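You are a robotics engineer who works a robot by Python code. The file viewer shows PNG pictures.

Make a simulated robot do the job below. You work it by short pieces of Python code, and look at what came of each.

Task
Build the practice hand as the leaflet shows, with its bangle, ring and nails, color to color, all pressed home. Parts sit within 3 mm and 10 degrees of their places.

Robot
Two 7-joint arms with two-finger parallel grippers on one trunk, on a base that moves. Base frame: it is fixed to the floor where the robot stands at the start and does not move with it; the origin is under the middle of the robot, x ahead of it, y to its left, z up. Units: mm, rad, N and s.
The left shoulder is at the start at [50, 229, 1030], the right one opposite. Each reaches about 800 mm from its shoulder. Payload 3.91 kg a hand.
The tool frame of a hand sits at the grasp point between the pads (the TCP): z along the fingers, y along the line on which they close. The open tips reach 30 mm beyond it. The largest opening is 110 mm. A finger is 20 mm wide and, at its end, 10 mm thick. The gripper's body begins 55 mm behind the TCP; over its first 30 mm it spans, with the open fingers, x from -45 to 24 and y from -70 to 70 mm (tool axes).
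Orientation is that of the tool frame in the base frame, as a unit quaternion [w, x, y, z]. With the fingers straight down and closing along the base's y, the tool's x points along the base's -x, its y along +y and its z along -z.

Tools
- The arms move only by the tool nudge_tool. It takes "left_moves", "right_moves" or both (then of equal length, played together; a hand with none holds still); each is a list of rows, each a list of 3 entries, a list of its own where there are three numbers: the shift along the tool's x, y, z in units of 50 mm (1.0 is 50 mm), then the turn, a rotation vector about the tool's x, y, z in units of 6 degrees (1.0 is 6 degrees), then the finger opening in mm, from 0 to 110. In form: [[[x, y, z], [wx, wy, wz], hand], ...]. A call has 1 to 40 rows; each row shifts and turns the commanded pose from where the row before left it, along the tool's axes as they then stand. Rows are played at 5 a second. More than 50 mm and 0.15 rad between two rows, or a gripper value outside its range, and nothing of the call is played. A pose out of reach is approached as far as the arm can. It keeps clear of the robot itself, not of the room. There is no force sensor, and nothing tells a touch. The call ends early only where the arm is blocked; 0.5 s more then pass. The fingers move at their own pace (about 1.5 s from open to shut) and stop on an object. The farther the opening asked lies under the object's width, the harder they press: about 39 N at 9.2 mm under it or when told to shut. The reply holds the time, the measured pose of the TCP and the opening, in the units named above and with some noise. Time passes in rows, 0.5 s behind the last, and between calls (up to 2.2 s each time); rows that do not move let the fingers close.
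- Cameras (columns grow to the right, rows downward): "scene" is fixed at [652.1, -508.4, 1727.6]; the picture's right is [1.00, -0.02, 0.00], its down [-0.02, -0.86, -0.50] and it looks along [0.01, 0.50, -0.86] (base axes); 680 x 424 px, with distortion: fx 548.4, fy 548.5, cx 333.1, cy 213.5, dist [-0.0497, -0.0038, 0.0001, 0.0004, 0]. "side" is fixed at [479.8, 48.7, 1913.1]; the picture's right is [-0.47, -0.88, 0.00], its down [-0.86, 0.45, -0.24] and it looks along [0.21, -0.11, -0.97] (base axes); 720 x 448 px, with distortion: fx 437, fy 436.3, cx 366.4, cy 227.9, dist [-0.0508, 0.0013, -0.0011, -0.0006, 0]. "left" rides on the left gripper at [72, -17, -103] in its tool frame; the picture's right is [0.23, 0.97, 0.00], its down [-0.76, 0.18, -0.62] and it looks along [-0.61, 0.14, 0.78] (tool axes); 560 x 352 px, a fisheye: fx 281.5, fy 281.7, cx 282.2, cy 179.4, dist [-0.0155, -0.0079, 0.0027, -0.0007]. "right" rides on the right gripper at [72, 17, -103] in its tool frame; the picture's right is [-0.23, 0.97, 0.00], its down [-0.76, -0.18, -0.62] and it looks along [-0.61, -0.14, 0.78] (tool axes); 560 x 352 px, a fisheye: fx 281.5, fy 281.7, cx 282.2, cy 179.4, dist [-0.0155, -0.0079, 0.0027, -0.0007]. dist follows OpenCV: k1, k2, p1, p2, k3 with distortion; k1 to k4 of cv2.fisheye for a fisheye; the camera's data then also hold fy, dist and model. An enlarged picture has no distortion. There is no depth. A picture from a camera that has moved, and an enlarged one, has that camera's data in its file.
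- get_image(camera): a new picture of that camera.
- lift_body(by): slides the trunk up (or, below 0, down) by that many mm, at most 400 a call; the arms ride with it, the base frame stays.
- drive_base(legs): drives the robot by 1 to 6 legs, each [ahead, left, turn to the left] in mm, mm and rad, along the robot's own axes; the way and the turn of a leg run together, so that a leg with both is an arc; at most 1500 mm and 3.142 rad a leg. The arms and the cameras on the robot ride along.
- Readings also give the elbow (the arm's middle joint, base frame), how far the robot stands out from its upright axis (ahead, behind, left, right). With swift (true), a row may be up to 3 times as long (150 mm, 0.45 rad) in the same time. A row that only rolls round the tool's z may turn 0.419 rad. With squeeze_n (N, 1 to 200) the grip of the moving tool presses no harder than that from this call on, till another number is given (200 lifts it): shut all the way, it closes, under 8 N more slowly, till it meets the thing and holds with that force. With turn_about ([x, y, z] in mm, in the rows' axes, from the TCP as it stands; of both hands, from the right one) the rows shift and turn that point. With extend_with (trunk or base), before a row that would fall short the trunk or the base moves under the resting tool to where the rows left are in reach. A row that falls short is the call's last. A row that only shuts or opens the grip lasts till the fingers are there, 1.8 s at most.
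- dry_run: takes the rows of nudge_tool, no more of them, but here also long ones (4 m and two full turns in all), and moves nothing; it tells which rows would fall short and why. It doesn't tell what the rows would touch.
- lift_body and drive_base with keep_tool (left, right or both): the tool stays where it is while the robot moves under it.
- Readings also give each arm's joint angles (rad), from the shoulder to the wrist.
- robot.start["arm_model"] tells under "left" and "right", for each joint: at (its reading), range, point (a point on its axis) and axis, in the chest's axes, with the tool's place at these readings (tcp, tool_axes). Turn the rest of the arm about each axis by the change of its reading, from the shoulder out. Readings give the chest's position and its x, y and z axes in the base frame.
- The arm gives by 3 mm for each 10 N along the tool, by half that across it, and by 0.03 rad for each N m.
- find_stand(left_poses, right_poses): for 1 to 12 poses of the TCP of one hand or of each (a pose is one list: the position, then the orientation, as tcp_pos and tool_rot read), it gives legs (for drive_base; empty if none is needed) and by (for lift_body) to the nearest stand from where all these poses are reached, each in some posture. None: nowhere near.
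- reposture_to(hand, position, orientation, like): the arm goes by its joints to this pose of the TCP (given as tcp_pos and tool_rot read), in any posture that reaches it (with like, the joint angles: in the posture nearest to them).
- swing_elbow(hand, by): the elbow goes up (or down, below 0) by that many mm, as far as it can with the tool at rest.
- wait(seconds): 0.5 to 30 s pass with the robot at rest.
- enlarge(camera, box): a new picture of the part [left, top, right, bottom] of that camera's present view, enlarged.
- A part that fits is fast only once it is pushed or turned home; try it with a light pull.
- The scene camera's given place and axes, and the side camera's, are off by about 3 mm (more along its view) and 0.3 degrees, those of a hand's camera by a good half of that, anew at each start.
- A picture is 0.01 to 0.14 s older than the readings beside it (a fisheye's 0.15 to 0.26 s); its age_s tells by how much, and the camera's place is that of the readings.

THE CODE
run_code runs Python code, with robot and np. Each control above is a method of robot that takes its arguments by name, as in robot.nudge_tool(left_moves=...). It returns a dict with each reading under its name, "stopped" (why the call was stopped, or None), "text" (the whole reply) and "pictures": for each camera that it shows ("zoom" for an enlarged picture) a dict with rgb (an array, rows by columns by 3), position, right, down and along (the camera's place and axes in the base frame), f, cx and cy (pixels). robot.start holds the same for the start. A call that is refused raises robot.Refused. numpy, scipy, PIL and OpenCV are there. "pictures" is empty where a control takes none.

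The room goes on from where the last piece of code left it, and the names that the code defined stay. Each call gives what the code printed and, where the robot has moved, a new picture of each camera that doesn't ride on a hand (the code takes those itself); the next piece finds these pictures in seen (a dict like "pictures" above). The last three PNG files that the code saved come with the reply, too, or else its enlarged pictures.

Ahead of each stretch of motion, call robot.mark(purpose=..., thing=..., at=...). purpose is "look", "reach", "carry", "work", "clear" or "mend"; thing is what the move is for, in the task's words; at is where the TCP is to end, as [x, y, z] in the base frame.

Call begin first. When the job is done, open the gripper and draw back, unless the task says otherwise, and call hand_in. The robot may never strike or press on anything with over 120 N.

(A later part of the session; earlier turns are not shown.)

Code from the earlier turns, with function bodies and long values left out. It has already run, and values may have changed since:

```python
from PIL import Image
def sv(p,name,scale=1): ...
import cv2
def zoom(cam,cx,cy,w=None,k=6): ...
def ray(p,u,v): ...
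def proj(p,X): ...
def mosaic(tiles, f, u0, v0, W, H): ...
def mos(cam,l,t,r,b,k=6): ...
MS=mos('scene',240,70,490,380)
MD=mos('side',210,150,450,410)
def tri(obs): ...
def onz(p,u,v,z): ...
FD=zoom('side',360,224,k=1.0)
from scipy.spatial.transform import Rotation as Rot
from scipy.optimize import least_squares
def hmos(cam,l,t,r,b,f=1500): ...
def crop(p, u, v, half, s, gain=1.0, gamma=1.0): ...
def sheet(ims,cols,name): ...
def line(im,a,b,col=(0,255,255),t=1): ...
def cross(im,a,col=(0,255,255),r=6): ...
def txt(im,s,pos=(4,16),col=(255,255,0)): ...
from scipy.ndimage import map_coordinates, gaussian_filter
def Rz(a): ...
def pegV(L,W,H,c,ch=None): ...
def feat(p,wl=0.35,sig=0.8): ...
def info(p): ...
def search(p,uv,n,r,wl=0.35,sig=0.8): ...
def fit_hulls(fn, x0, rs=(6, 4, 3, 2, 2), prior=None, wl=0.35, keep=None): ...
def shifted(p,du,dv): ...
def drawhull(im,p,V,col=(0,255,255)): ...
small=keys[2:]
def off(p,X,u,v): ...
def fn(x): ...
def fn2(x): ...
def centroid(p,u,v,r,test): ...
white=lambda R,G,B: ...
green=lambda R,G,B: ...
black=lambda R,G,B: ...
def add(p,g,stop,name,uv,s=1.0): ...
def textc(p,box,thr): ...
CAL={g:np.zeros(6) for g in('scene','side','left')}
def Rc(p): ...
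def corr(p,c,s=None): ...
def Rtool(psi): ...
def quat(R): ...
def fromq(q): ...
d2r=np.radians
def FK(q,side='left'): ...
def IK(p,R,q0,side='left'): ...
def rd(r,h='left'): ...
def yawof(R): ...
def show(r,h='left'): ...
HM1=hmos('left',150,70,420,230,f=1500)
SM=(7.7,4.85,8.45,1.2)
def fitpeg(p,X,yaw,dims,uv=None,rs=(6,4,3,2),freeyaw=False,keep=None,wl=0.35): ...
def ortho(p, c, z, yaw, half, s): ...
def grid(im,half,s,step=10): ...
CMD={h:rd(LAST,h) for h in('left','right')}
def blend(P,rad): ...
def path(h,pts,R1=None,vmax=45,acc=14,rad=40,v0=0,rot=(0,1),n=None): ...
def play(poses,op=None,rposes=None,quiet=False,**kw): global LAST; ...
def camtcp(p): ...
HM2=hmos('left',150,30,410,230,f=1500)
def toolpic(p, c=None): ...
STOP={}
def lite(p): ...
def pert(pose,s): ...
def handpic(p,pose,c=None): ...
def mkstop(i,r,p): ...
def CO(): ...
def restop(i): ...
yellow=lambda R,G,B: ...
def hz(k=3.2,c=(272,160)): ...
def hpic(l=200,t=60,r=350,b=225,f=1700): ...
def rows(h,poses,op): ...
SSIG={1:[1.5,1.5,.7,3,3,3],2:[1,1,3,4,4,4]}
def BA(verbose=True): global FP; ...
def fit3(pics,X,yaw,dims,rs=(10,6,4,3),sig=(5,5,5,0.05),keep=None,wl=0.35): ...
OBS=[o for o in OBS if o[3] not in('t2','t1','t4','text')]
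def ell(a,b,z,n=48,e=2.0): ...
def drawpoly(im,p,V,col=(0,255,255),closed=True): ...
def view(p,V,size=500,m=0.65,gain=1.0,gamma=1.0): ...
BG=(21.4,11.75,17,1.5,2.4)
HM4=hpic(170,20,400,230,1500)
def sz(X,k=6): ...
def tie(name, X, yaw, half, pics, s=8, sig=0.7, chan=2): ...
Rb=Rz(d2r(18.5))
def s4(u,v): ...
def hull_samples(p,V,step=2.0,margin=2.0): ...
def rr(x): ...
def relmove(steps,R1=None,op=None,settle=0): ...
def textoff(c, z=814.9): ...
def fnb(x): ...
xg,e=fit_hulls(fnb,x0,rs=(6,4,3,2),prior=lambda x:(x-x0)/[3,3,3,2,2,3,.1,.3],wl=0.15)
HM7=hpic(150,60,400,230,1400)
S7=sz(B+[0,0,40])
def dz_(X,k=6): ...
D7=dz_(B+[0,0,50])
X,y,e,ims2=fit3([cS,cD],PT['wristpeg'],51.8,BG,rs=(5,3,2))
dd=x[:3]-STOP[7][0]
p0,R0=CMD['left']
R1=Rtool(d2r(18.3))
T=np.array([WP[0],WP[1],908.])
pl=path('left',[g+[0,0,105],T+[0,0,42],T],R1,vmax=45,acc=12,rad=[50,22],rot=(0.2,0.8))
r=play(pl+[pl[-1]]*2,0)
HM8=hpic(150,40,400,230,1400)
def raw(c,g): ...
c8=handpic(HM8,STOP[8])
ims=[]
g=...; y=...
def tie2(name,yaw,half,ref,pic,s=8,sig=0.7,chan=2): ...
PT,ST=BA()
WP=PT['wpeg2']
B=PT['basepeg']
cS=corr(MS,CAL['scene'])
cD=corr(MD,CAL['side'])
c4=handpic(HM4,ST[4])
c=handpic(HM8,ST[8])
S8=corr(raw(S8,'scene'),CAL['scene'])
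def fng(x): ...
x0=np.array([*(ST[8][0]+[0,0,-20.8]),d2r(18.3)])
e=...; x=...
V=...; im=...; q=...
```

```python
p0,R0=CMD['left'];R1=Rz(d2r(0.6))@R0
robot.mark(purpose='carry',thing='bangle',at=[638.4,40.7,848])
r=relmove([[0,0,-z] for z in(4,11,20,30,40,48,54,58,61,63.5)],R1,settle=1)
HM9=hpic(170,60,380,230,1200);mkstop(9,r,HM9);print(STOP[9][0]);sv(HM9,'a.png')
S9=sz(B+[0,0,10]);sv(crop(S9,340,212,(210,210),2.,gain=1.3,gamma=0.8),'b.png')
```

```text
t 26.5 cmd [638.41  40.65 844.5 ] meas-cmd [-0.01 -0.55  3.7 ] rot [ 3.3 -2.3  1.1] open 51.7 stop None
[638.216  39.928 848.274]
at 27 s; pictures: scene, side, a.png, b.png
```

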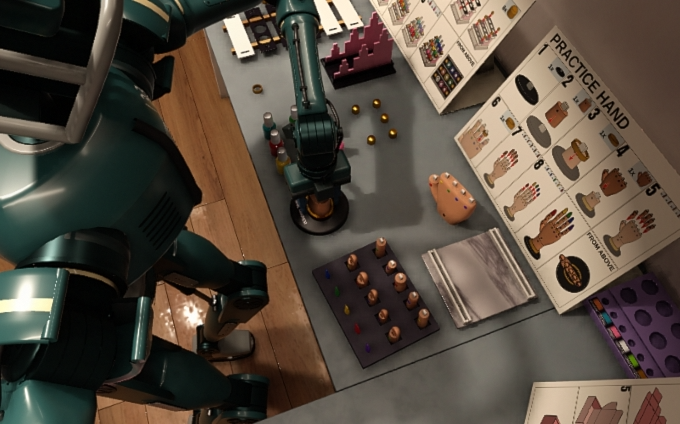

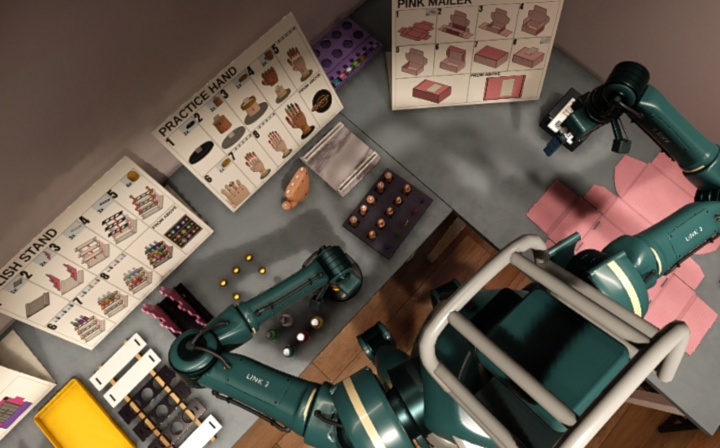

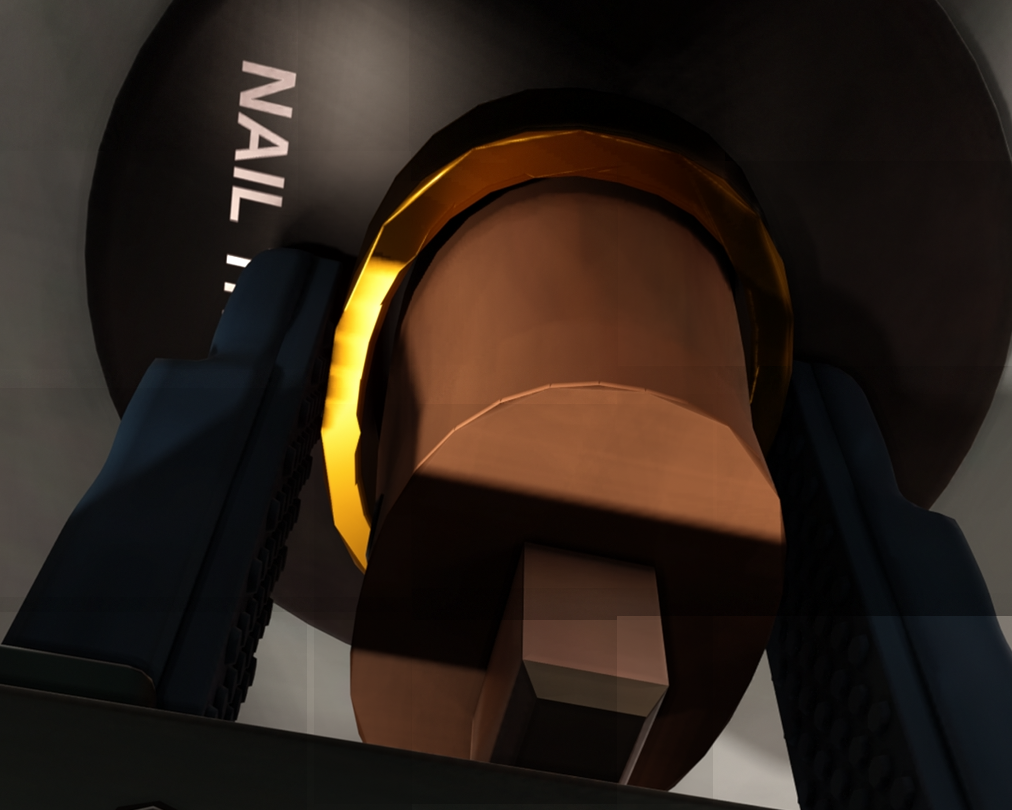

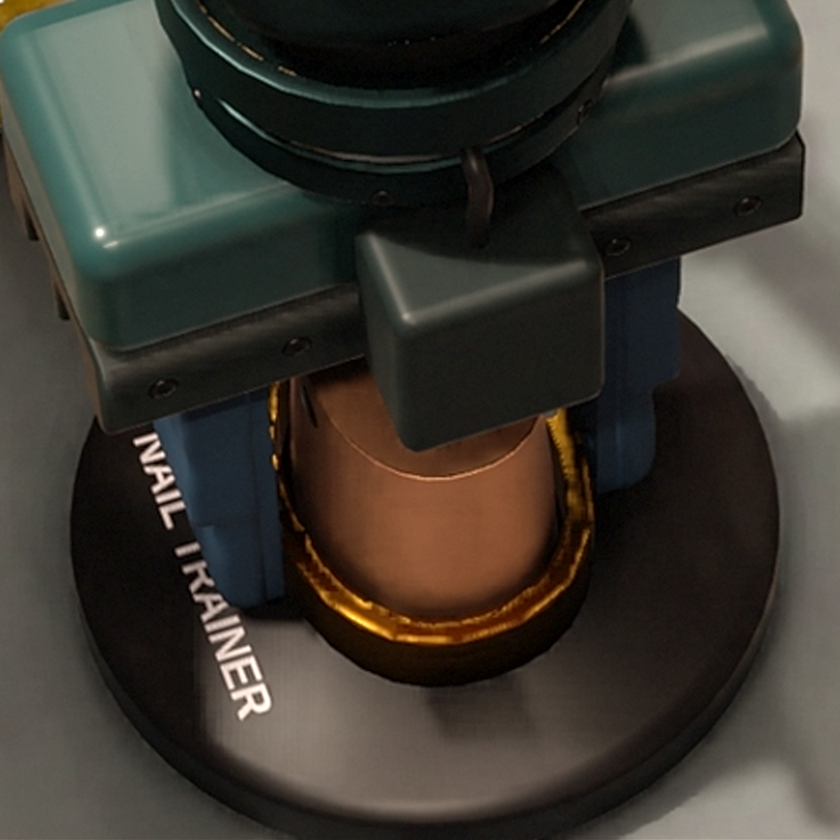

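```python
robot.mark(purpose='work',thing='press the bangle home and try it',at=[638.4,40.7,848])
r=relmove([[0,0,z] for z in(-2,-3.5,-3.5,1,5,6.5)],settle=1)
print(rd(r)[0])
```

```text
t 28.0 cmd [638.41  40.65 851.  ] meas-cmd [-0.81 -0.55  0.5 ] rot [ 3.3 -2.3  1.1] open 51.7 stop None
[637.6  40.1 851.5]
at 28 s; pictures: scene, side
```

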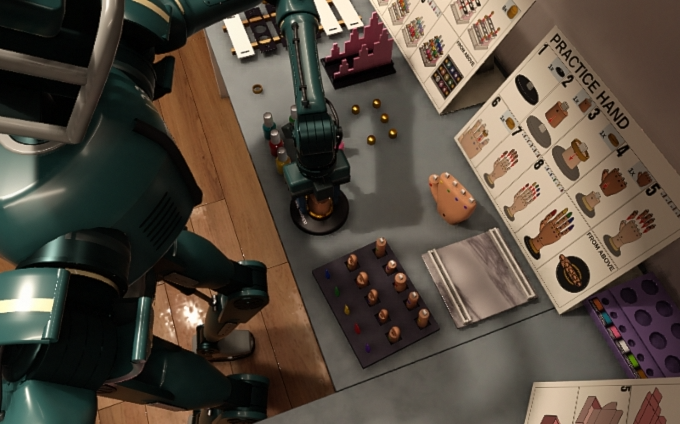

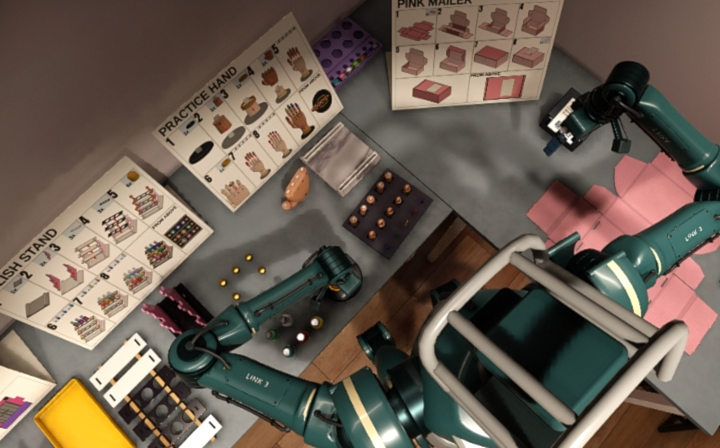

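```python
c1=handpic(HM1,ST[1]);c2=handpic(HM2,ST[2])
pk=['pth','pix','pmid','pring','plit']
d=PT['pix']-PT['plit'];yp=np.degrees(np.arctan2(d[1],d[0]))-90;Rp=Rz(d2r(yp));PC=(PT['pmid']+PT['pring'])/2
print(yp,PC)
for k in pk+['pdot']: print(k,Rp.T@(PT[k]-PC))
ims=[]
for p in(cS,cD,c1,c2):
    Vs=[ell(27,18.4,799-PC[2],e=2.15)@Rp.T+PC]
    c=view(p,np.vstack(Vs+[PT[k] for k in pk[:1]]),800,0.75,gain=1.3,gamma=0.8);im=c['rgb'].copy()
    for V in Vs: drawpoly(im,c,V)
    ims.append(im)
sheet(ims,2,'a.png');
```

```text
33.58508983705339 [894.723  27.916 896.969]
pth [  0.083  58.074 -38.053]
pix [-0.011 33.08  -0.003]
pmid [-0.002 11.027  0.008]
pring [  0.002 -11.027  -0.008]
plit [ -0.011 -33.061   0.01 ]
pdot [-17.591  -0.208 -87.698]
at 28 s; pictures: a.png
```

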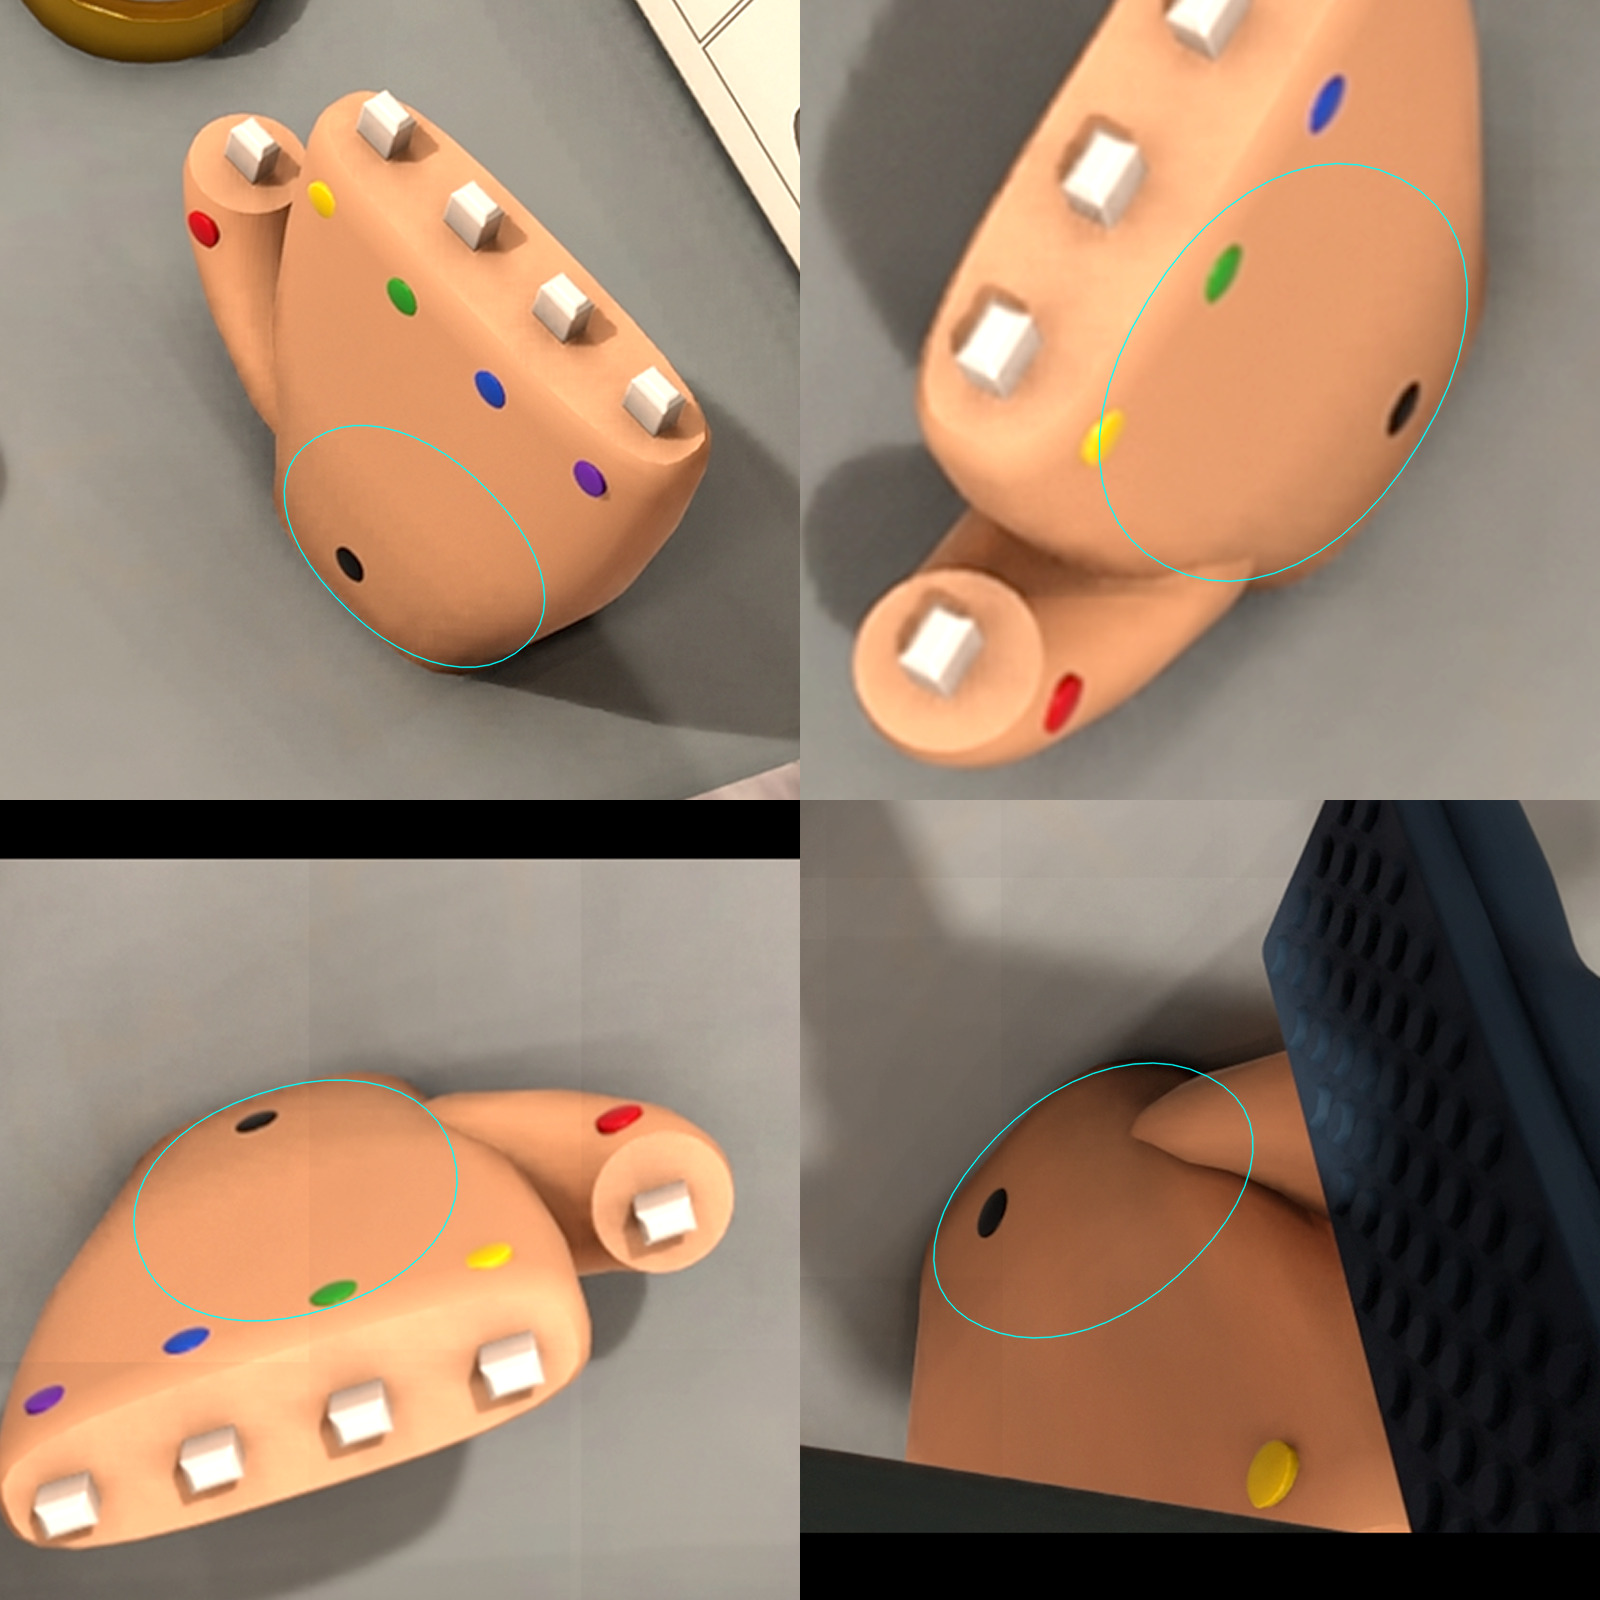

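```python
p0,R0=CMD['left']
robot.mark(purpose='clear',thing='bangle',at=[638.4,40.7,848])
q=p0+[0.4,0.3,-3.5];r=play([(q,R0),(q,R0),(q,R0)],[0,0,62])
G=np.array([PC[0],PC[1],893.])
robot.mark(purpose='reach',thing='palm',at=list(map(float,G)))
pl=path('left',[q+[0,0,100],[G[0],G[1],955],G],Rtool(d2r(yp)),vmax=45,acc=12,rad=[35,28],rot=(0.25,0.75))
for p,R in pl: print(np.round(p),end=' ')
op=[62 if i<4 else 44 for i in range(len(pl)+1)]
r=play(pl+[pl[-1]],op)
HM10=hpic(200,30,380,230,1400);mkstop(10,r,HM10);print(STOP[10][0]-CMD['left'][0],yawof(STOP[10][1]),STOP[10][1][:,2])
c=handpic(HM10,STOP[10]);im=c['rgb'].copy()
for k in pk: drawhull(im,c,pegV(*SM)@Rp.T+PT[k])
Image.fromarray(im).save('a.png')
S10=sz(B+[0,0,30]);D10=dz_(B+[0,0,20]);sheet([crop(S10,340,212,(210,210),2,gain=1.3,gamma=0.8)['rgb'],crop(D10,360,224,(168,168),2.5,gain=1.3,gamma=0.8)['rgb']],2,'b.png');
```

```text
t 28.9 cmd [638.81  40.95 847.5 ] meas-cmd [-1.21  1.75 -0.1 ] rot [ 3.3 -2.3  1.1] open 61.8 stop None
[639.  41. 854.] [639.  41. 871.] [639.  41. 899.] [645.  41. 937.] [685.  39. 949.] [727.  36. 950.] [770.  34. 951.] [813.  32. 953.] [855.  30. 954.] [891.  28. 944.] [895.  28. 917.] [895.  28. 899.] [895.  28. 893.] t 32.0 cmd [894.72  27.92 893.  ] meas-cmd [ 0.48 -1.62 -1.7 ] rot [-0.   0.  -0.8] open 43.9 stop None
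[ 1.089 -0.936 -1.468] 33.54124345488792 [ 0.001 -0.    -1.   ]
at 32 s; pictures: scene, side, a.png, b.png
```

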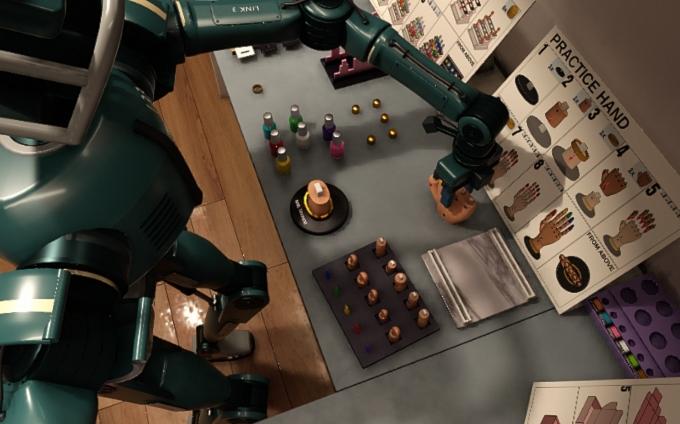

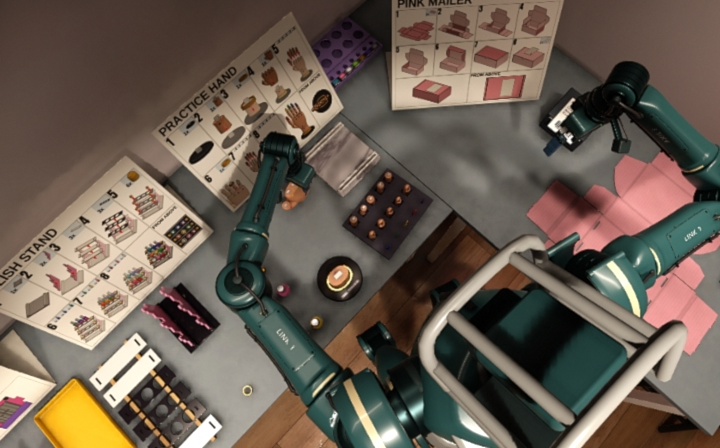

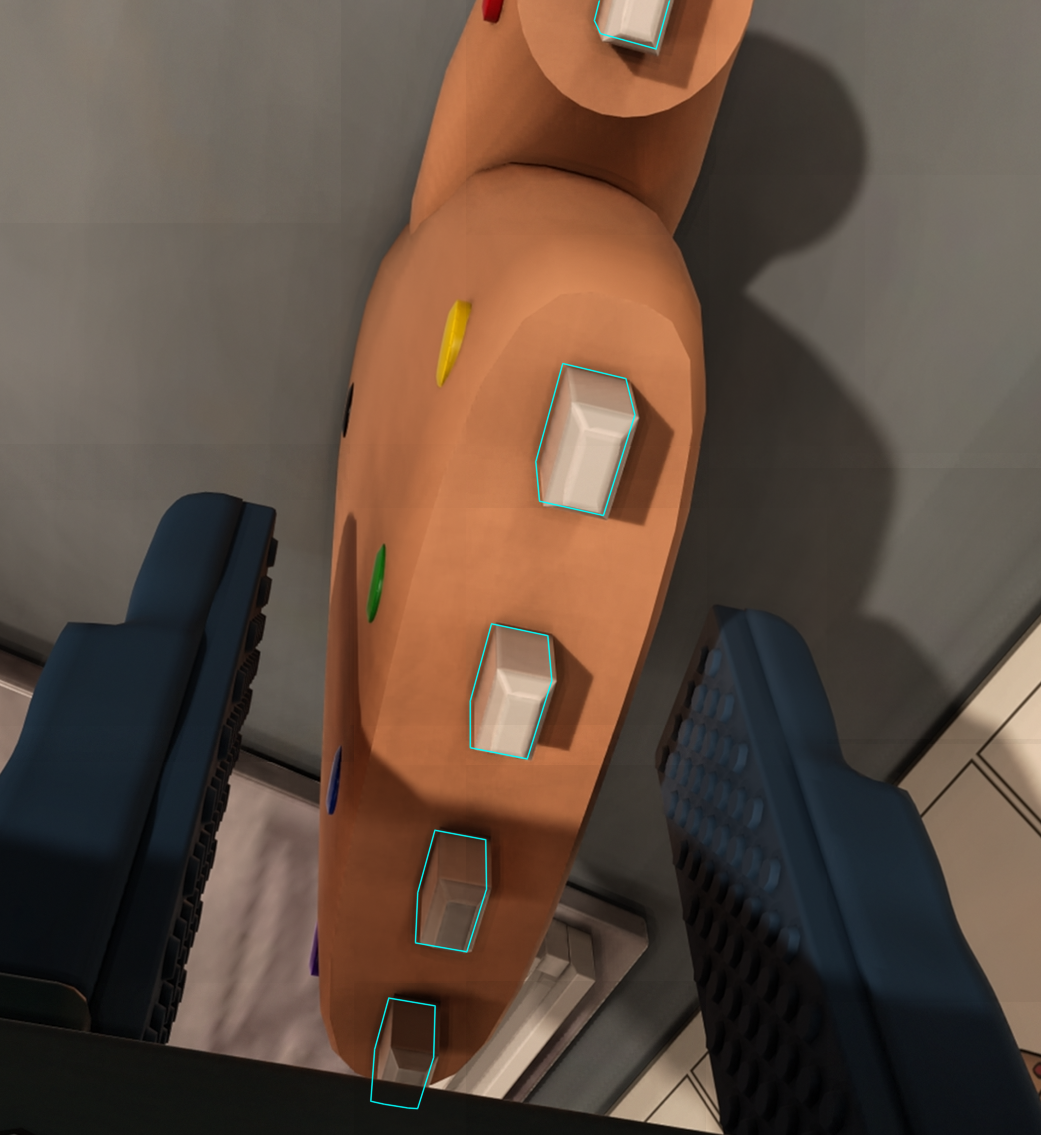

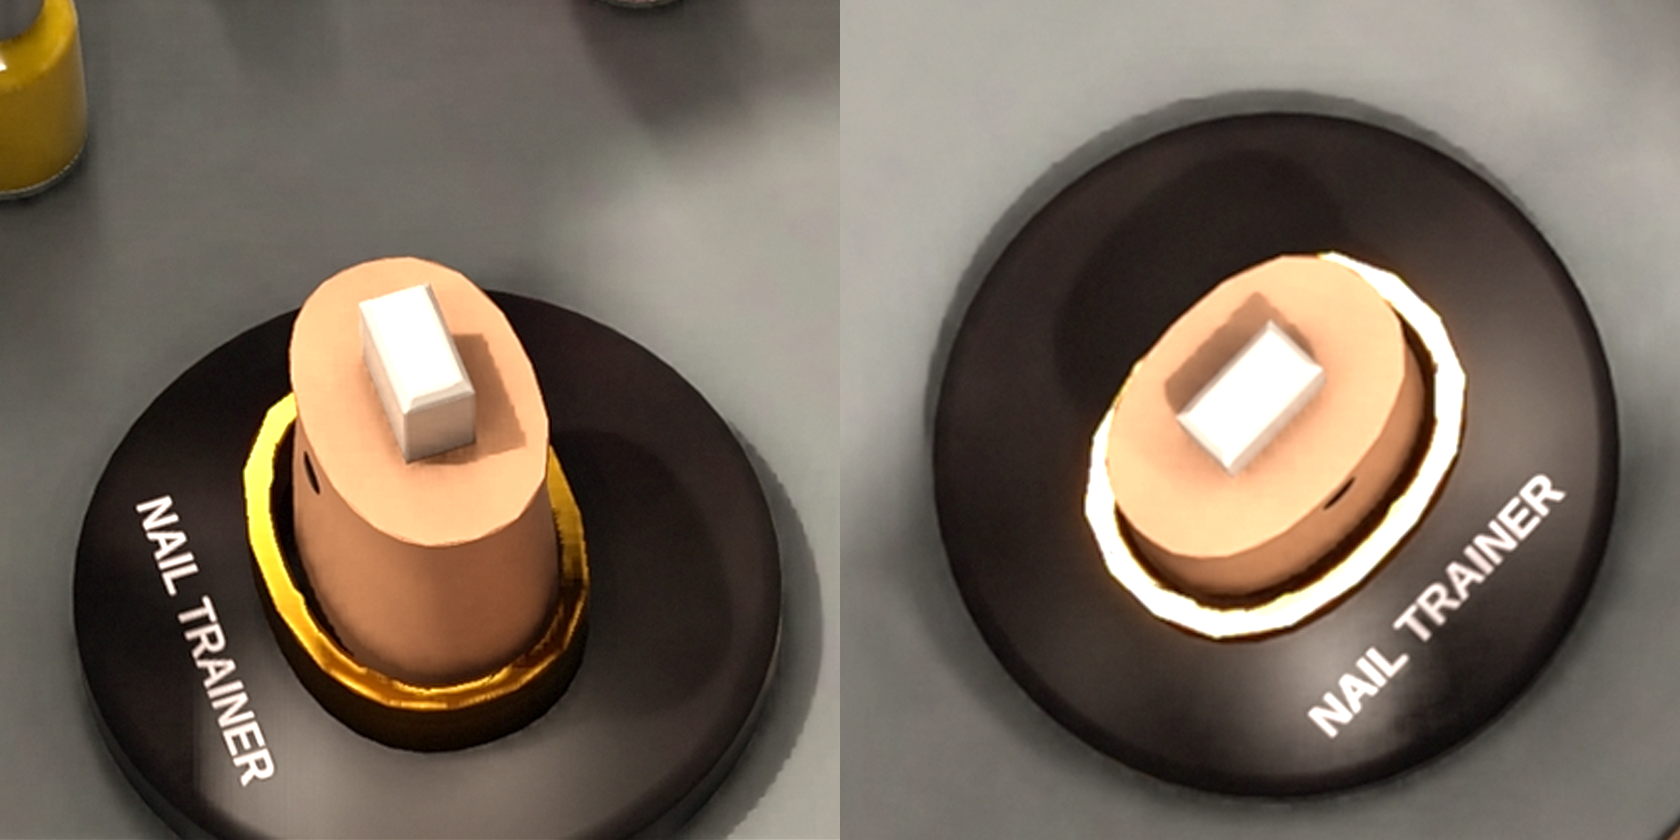

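```python
HM10b=hpic(250,0,340,170,2200)
c=handpic(HM10b,STOP[10])
ims=[]
for k in('pth','pix','pmid'):
    uv=np.round(proj(c,PT[k]+[0,0,-3]));q=crop(c,*uv,150,2);ims.append(q['rgb']);print(k,uv-150)
sheet(ims,3,'a.png');
```

```text
pth [411. 135.]
pix [324. 864.]
pmid [ 207. 1263.]
at 32 s; pictures: a.png
```

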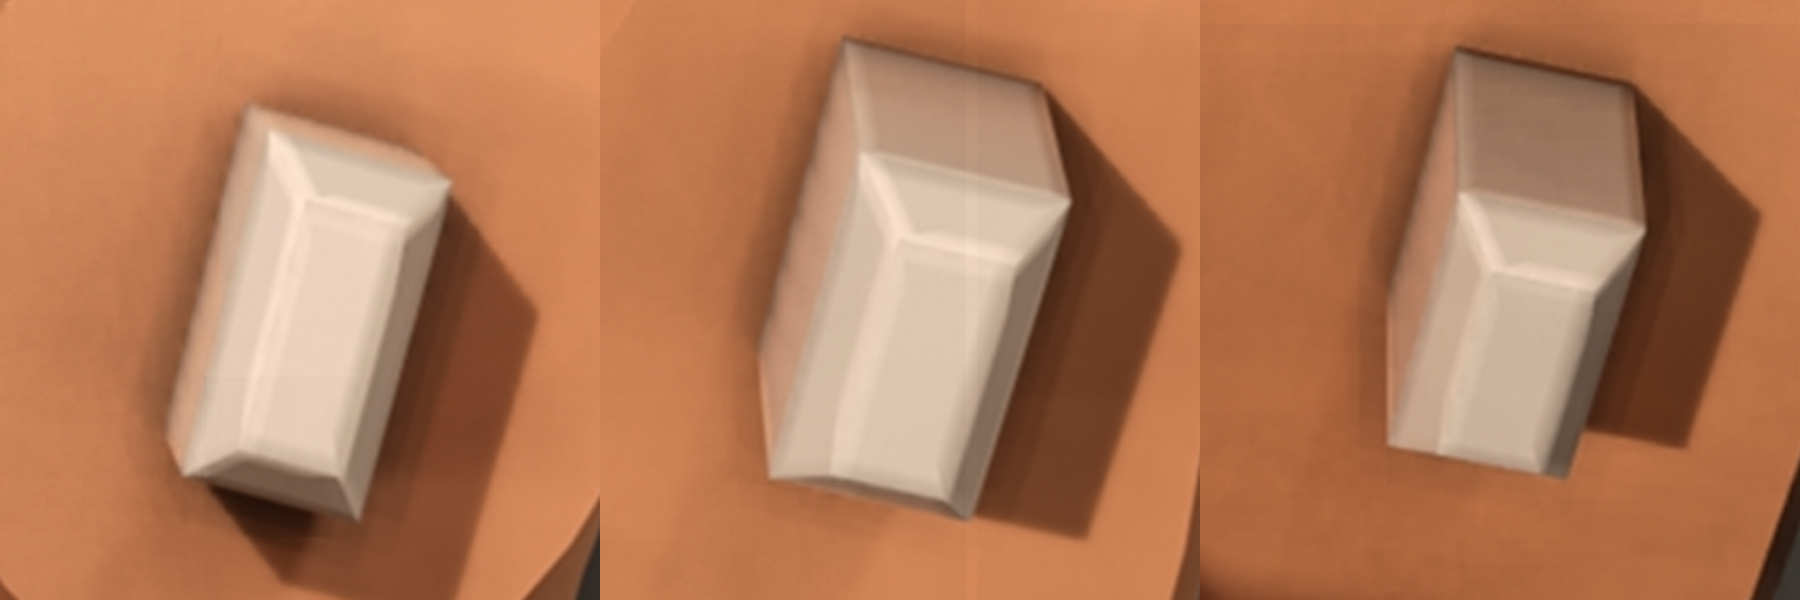

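```python
o={'pth':(411,135,0),'pix':(324,864,600),'pmid':(207,1263,1200)}
pts={'pth':{'top':[(303,198,1,-1),(407,226,1,1),(339,476,-1,1),(241,450,-1,-1)],'sh':[(268,129,1,-1),(452,181,1,1),(361,521,-1,1),(186,476,-1,-1)],'b':[(248,102,1,-1)]},
'pix':{'top':[(902,236,1,-1),(1018,263,1,1),(945,499,-1,1),(833,474,-1,-1)],'sh':[(861,151,1,-1),(1072,202,1,1),(970,520,-1,1),(770,478,-1,-1)],'b':[(845,38,1,-1),(1041,85,1,1)]},
'pmid':{'top':[(1493,268,1,-1),(1596,287,1,1),(1540,474,-1,1),(1439,456,-1,-1)],'sh':[(1459,193,1,-1),(1646,230,1,1),(1568,479,-1,1),(1389,446,-1,-1)],'b':[(1456,48,1,-1),(1633,84,1,1)]}}
def rr(x):
    L,W,H,c_,ch=x[:5];out=[]
    for kk,pp in pts.items():
      for k,l in pp.items():
        for u,v,sy,sx in l:
            P=np.array({'top':[sx*(W/2-c_),sy*(L/2-c_),0],'sh':[sx*W/2,sy*L/2,-ch],'b':[sx*W/2,sy*L/2,-H]}[k])
            out.append(proj(c,Rp@P+PT[kk]+x[5:8])-[o[kk][0]+(u-o[kk][2])/2,o[kk][1]+v/2])
    return np.concatenate(out)
s=least_squares(rr,[7.7,4.85,9,1.1,1.5,0,0,0]);print(s.x,np.sqrt(np.mean(s.fun**2)))
SM=tuple(s.x[:5])
# refit all small pegs with the better shape
for i,ob in enumerate(OBS):
    p,g,st,k,uv,sg=ob
    if k in small or k=='wristpeg':
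        cc=handpic(p,ST[st]) if g=='left' else corr(p,CAL[g])
        yw=51.7 if k=='wristpeg' else yp if k[0]=='p' else 25.4
        uv2,_,e,_=fitpeg(cc,PT[k],yw,BG if k=='wristpeg' else SM,uv,rs=(3,2) if st in(None,1) else (8,5,3));OBS[i]=(p,g,st,k,uv2,sg)
for k in('pth','pix','pmid'):
    uv2,_,e,_=fitpeg(c,PT[k],yp,SM,rs=(10,6,4));add(HM10b,'left',10,k,uv2,1.5)
SSIG[10]=[.5,.5,.5,2.2,2.2,2.2]
PT,ST=BA();WP=PT['wpeg2'];B=PT['basepeg'];PC=(PT['pmid']+PT['pring'])/2
d=PT['pix']-PT['plit'];yp=np.degrees(np.arctan2(d[1],d[0]))-90
print(WP,B,PC,yp,yawof(ST[10][1]),'palm in tool',ST[10][1].T@(PC-ST[10][0]))
```

```text
[ 7.887  4.878  9.082  1.079  1.606  0.664 -0.112 -0.324] 0.7682240562115664
scene [ 0.135 -1.102 -4.411  0.661  1.12   2.42 ] +- [1.552 1.919 1.513 1.893 1.499 1.515]
side [-0.37   1.208  1.947  1.082  0.71   1.184] +- [1.866 1.957 1.516 1.798 1.74  1.354]
left [-0.779 -0.649  2.357 -0.442  1.133  0.377] +- [0.264 0.469 0.624 1.697 1.591 0.965]
{0: [-0.2, 0.3, 0.1, 2.0, 0.4, 0.4], 1: [3.5, -0.8, -1.1, -2.1, -1.1, -0.2], 2: [-0.0, 0.2, 2.6, 1.6, -4.4, 0.9], 3: [0.5, 0.4, 0.2, -0.1, 0.1, 0.0], 4: [-0.3, -1.0, -0.0, -0.8, 1.2, 0.3], 8: [0.0, 0.0, -0.0, 0.7, -0.4, -0.1], 10: [-0.2, 0.0, 0.1, 0.2, 0.0, -0.1]} finger [ 9.717  0.954 29.786] sd pt [0.454 0.473 0.912]
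rms 0.274920276644691 []
finger res [ 0.6 -0.6 -0.1  0.8 -0.5  0.2 -0.3  0.1 -0.1 -0.1  0.3  0.   0.7 -0.5 -0.3  0.1 -0.5 -1.1 -0.8  0.4]
[638.508  40.682 884.722] [638.581  40.508 831.337] [895.132  27.848 896.982] 33.55355634757986 33.53672336896526 palm in tool [ 0.975  0.061 -5.323]
at 32 s; pictures: none, as the robot has not moved
```

```python
p0,R0=CMD['left'];r=play([(p0,R0)],0)
R1=Rtool(d2r(18.2));T=np.array([WP[0],WP[1],987.])-R1@[0.975,0.06,0]
robot.mark(purpose='carry',thing='palm',at=list(map(float,T)))
pl=path('left',[p0+[0,0,100],T+[0,0,14],T],R1,vmax=42,acc=11,rad=[70,20],rot=(0.2,0.8))
for p,R in pl: print(np.round(p),end=' ')
r=play(pl+[pl[-1]]*2,0)
HM11=hpic(170,0,380,230,1400);mkstop(11,r,HM11);print(STOP[11][0],yawof(STOP[11][1]),STOP[11][1][:,2]);sv(HM11,'a.png')
S11=sz(B+[0,0,80],k=4.5);sv(crop(S11,340,212,(160,210),3,gain=1.3,gamma=0.8),'b.png')
```

```text
t 32.8 cmd [894.72  27.92 893.  ] meas-cmd [ 0.58 -1.42 -1.9 ] rot [-2.7 -0.8 -0.8] open 26.0 stop None
[895.  28. 899.] [895.  28. 916.] [893.  28. 943.] [877.  29. 976.] [841.  30. 994.] [800.  32. 996.] [759.  34. 997.] [718.  36. 999.] [ 681.   38. 1000.] [ 654.   39. 1000.] [640.  40. 993.] [639.  40. 987.] t 35.7 cmd [638.76  39.74 987.  ] meas-cmd [-1.46  0.56  0.9 ] rot [-2.1  4.   0.6] open 26.0 stop None
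[637.244  40.038 987.815] 18.230166177236278 [-0.003 -0.001 -1.   ]
at 36 s; pictures: scene, side, a.png, b.png
```

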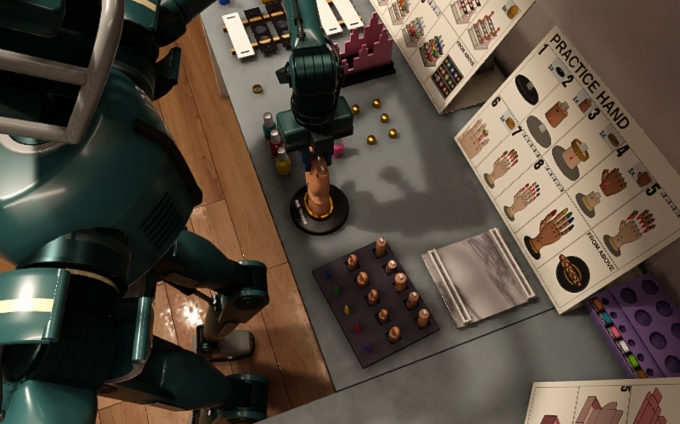

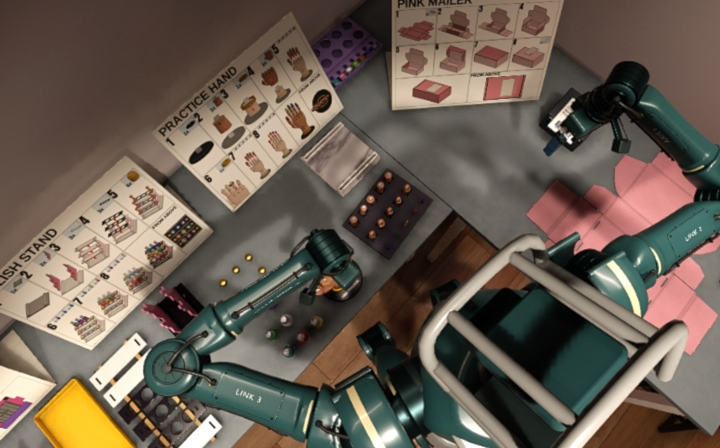

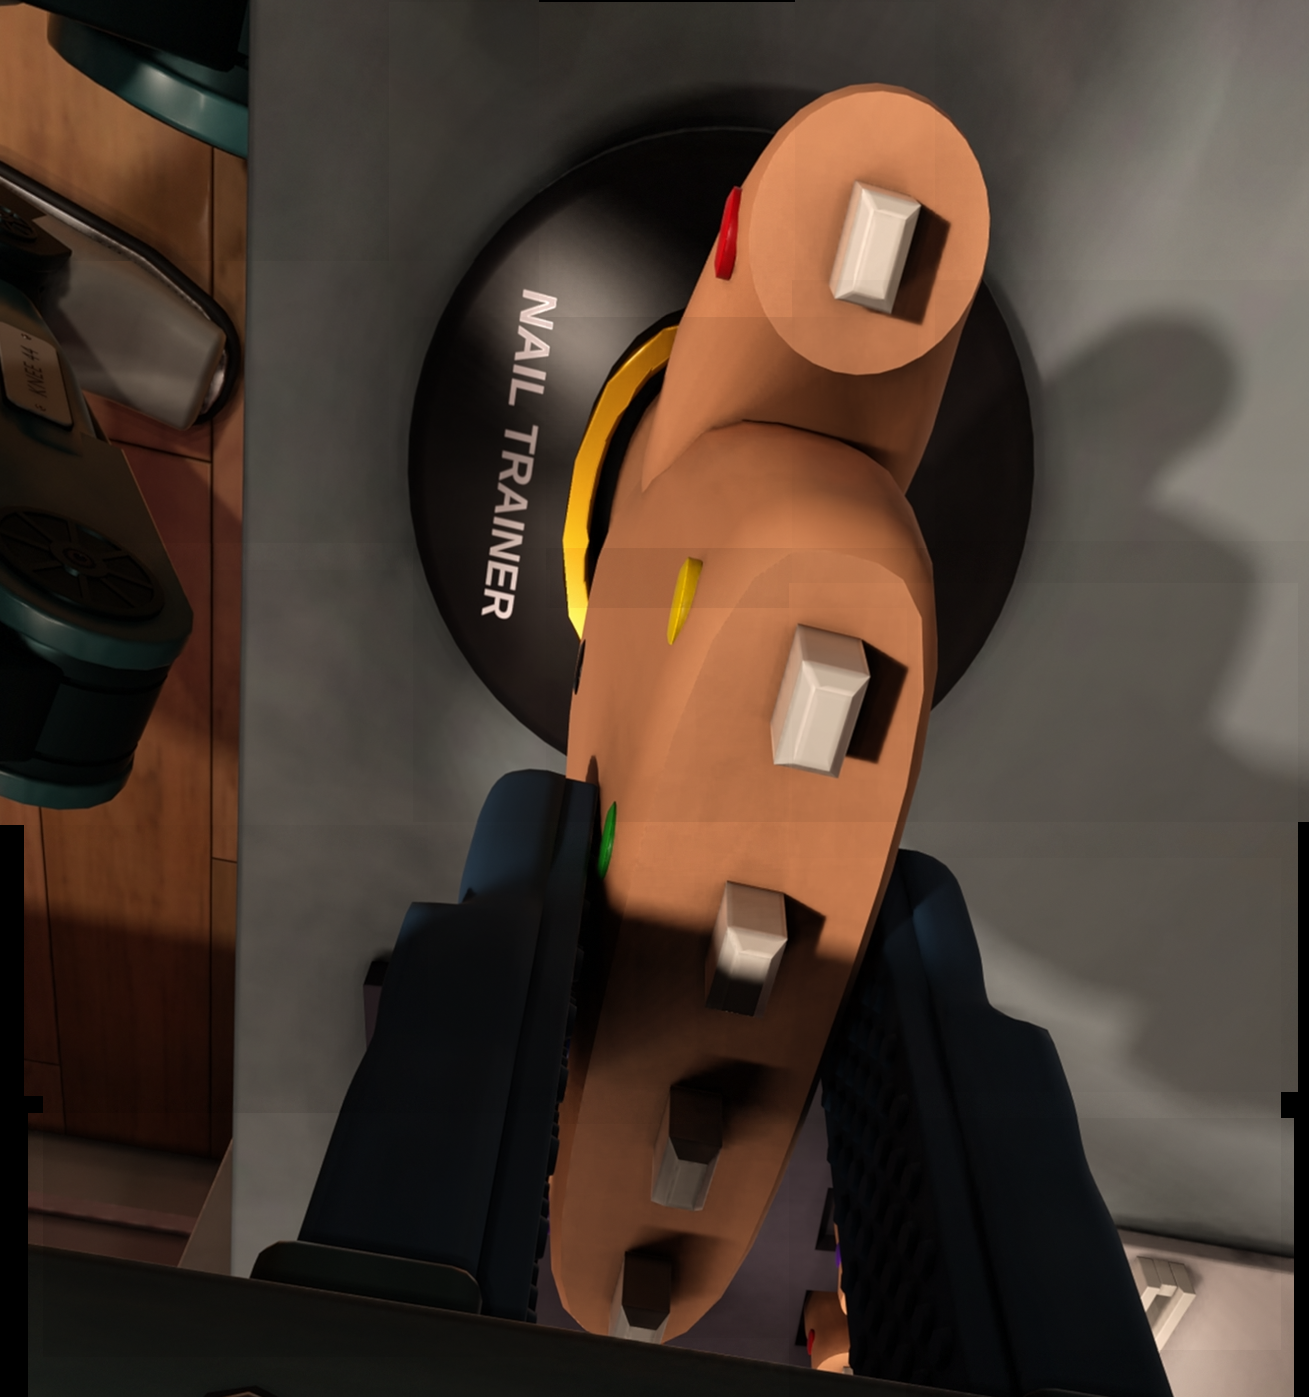

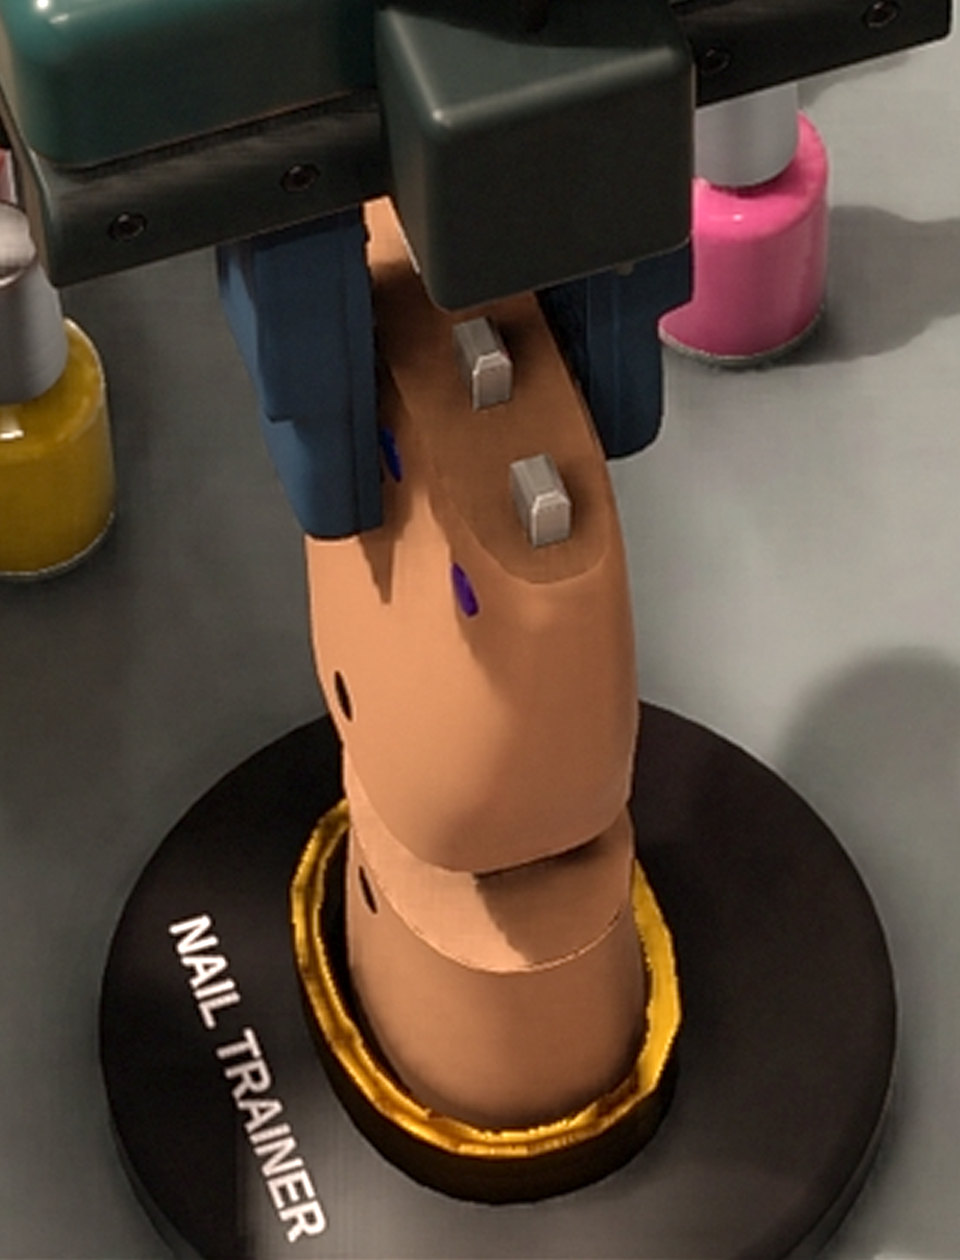

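```python
c4=handpic(HM4,ST[4])
def textobs(c):
    out=[]
    for name,half in(('txt1',(6,11)),('txt2',(6,8))):
        X=PT[name];hx,hy=half;s=8
        T=gaussian_filter(ortho(c4,X,X[2],18.5,half,s)[...,2].astype(np.float32),2);I=gaussian_filter(ortho(c,X,X[2],18.5,(hx+5,hy+5),s)[...,2].astype(np.float32),2)
        m=cv2.matchTemplate(I,T,cv2.TM_CCOEFF_NORMED);i,j=np.unravel_index(m.argmax(),m.shape)
        if m.max()<0.75 or min(i,j)==0 or i==m.shape[0]-1 or j==m.shape[1]-1: continue
        di=0.5*(m[i-1,j]-m[i+1,j])/(m[i-1,j]-2*m[i,j]+m[i+1,j]);dj=0.5*(m[i,j-1]-m[i,j+1])/(m[i,j-1]-2*m[i,j]+m[i,j+1])
        d=np.array([-(i+di-5*s)/s,-(j+dj-5*s)/s,0]);out.append((X,proj(c,X+Rb@d),d[:2]))
    return out
Rp=Rz(d2r(yp));PL={k:Rp.T@(PT[k]-PC) for k in pk+['pdot']}
c=handpic(HM11,STOP[11]);tx=textobs(c);print([t[2] for t in tx],[t[2] for t in textobs(S11)])
P1=STOP[11][0]+STOP[11][1]@[0.975,0.06,-5.3];R1p=Rz(d2r(18.2));ob=[];ims=[]
for cc,g,ks in((c,'left',('pth','pix','pmid')),(S11,'scene',('pring','plit'))):
    for k in ks:
        uv,_,e,im=fitpeg(cc,P1+R1p@PL[k],18.2,SM,rs=(12,8,5,3) if g=='left' else (5,3,2));ob.append((g,k,uv,1. if g=='left' else .4));ims.append(im)
    uv0=proj(cc,P1+R1p@PL['pdot']);print(uv0)
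    if g=='scene': uv=centroid(cc,*uv0,12,lambda R,G,B:R<50);print(uv);ob.append((g,'pdot',uv[0],0.7))
def rr(x):
    cc=handpic(lite(HM11),pert(STOP[11],x[:6]));R=Rot.from_rotvec(x[9:]*1e-3).as_matrix()@R1p
    o=[x[:6]/[.5,.5,.5,2.2,2.2,2.2]]+[(proj(cc,X)-uv)/.7 for X,uv,_ in tx]
    o+=[(proj(cc if g=='left' else S11,P1+x[6:9]+R@PL[k])-uv)/sg for g,k,uv,sg in ob]
    return np.concatenate(o)
s=least_squares(rr,np.zeros(12));x=s.x;print(x,np.round(s.fun,1))
R=Rot.from_rotvec(x[9:]*1e-3).as_matrix()@R1p;sock=P1+x[6:9]+R@[0,0,-98];print('socket',sock,'to go',WP-sock,'tcp',STOP[11][0]+x[:3]);sheet(ims,5,'a.png');
```

```text
[array([-0.037,  0.172]), array([0.002, 0.087])] [array([-0.068,  0.121]), array([-0.033,  0.162])]
[583.659 668.605]
[295.183 232.456]
(array([287.081, 234.779]), np.int64(136))
[  0.443  -0.078  -0.351  -0.354   2.394   1.592   0.147  -0.454  -0.842  -2.073  26.729 -12.511] [ 0.9 -0.2 -0.7 -0.2  1.1  0.7  0.5  0.3 -0.1 -0.4 -2.4 -0.5  2.9  1.5 -1.1 -1.2  0.4 -0.3 -2.1  0.7  3.6 -1.2]
socket [634.54   40.347 894.308] to go [ 3.968  0.335 -9.585] tcp [637.687  39.96  987.464]
at 36 s; pictures: a.png
```

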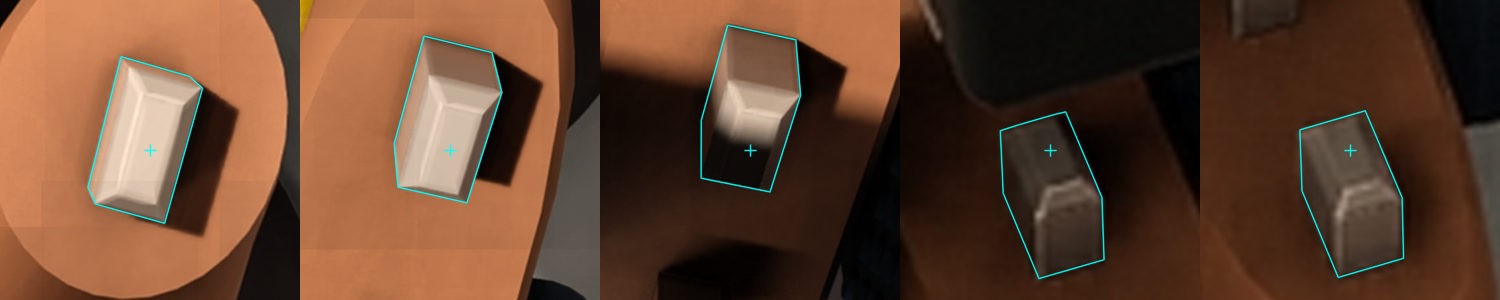

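```python
uv=centroid(S11,295,234,5,lambda R,G,B:R<50);print(uv)
ob[-1]=('scene','pdot',np.array([294.5,233.6]),0.8)
s=least_squares(rr,np.zeros(12));x=s.x;print(x,np.round(s.fun,1))
R=Rot.from_rotvec(x[9:]*1e-3).as_matrix()@R1p;sock=P1+x[6:9]+R@[0,0,-98];print('socket',sock,'to go',WP-sock,'tcp',STOP[11][0]+x[:3],'palm yaw',np.degrees(np.arctan2(R[1,0],R[0,0])))
q=crop(S11,340,260,90,5,gain=1.4,gamma=0.8);im=q['rgb'].copy()
drawpoly(im,q,ell(27,18.4,-17,e=2.3)@Rz(d2r(18.2)).T+WP);drawpoly(im,q,ell(27,18.4,0,e=2.3)@R.T+sock,(255,255,0));cross(im,proj(q,P1+x[6:9]+R@PL['pdot']));Image.fromarray(im).save('a.png')
```

```text
(array([294.182, 233.864]), np.int64(22))
[ 0.046 -0.321 -0.359  0.601 -0.082 -0.111 -0.025 -0.573 -0.729  5.124  3.158  1.399] [ 0.1 -0.6 -0.7  0.3 -0.  -0.1  0.1  0.2 -0.1 -0.3  0.   0.  -0.2  0.6  0.2 -0.7  0.2 -0.4 -0.3  0.   0.   0.2]
socket [636.68   40.916 894.387] to go [ 1.829 -0.234 -9.665] tcp [637.29   39.717 987.456] palm yaw 18.280362979894317
at 36 s; pictures: a.png
```

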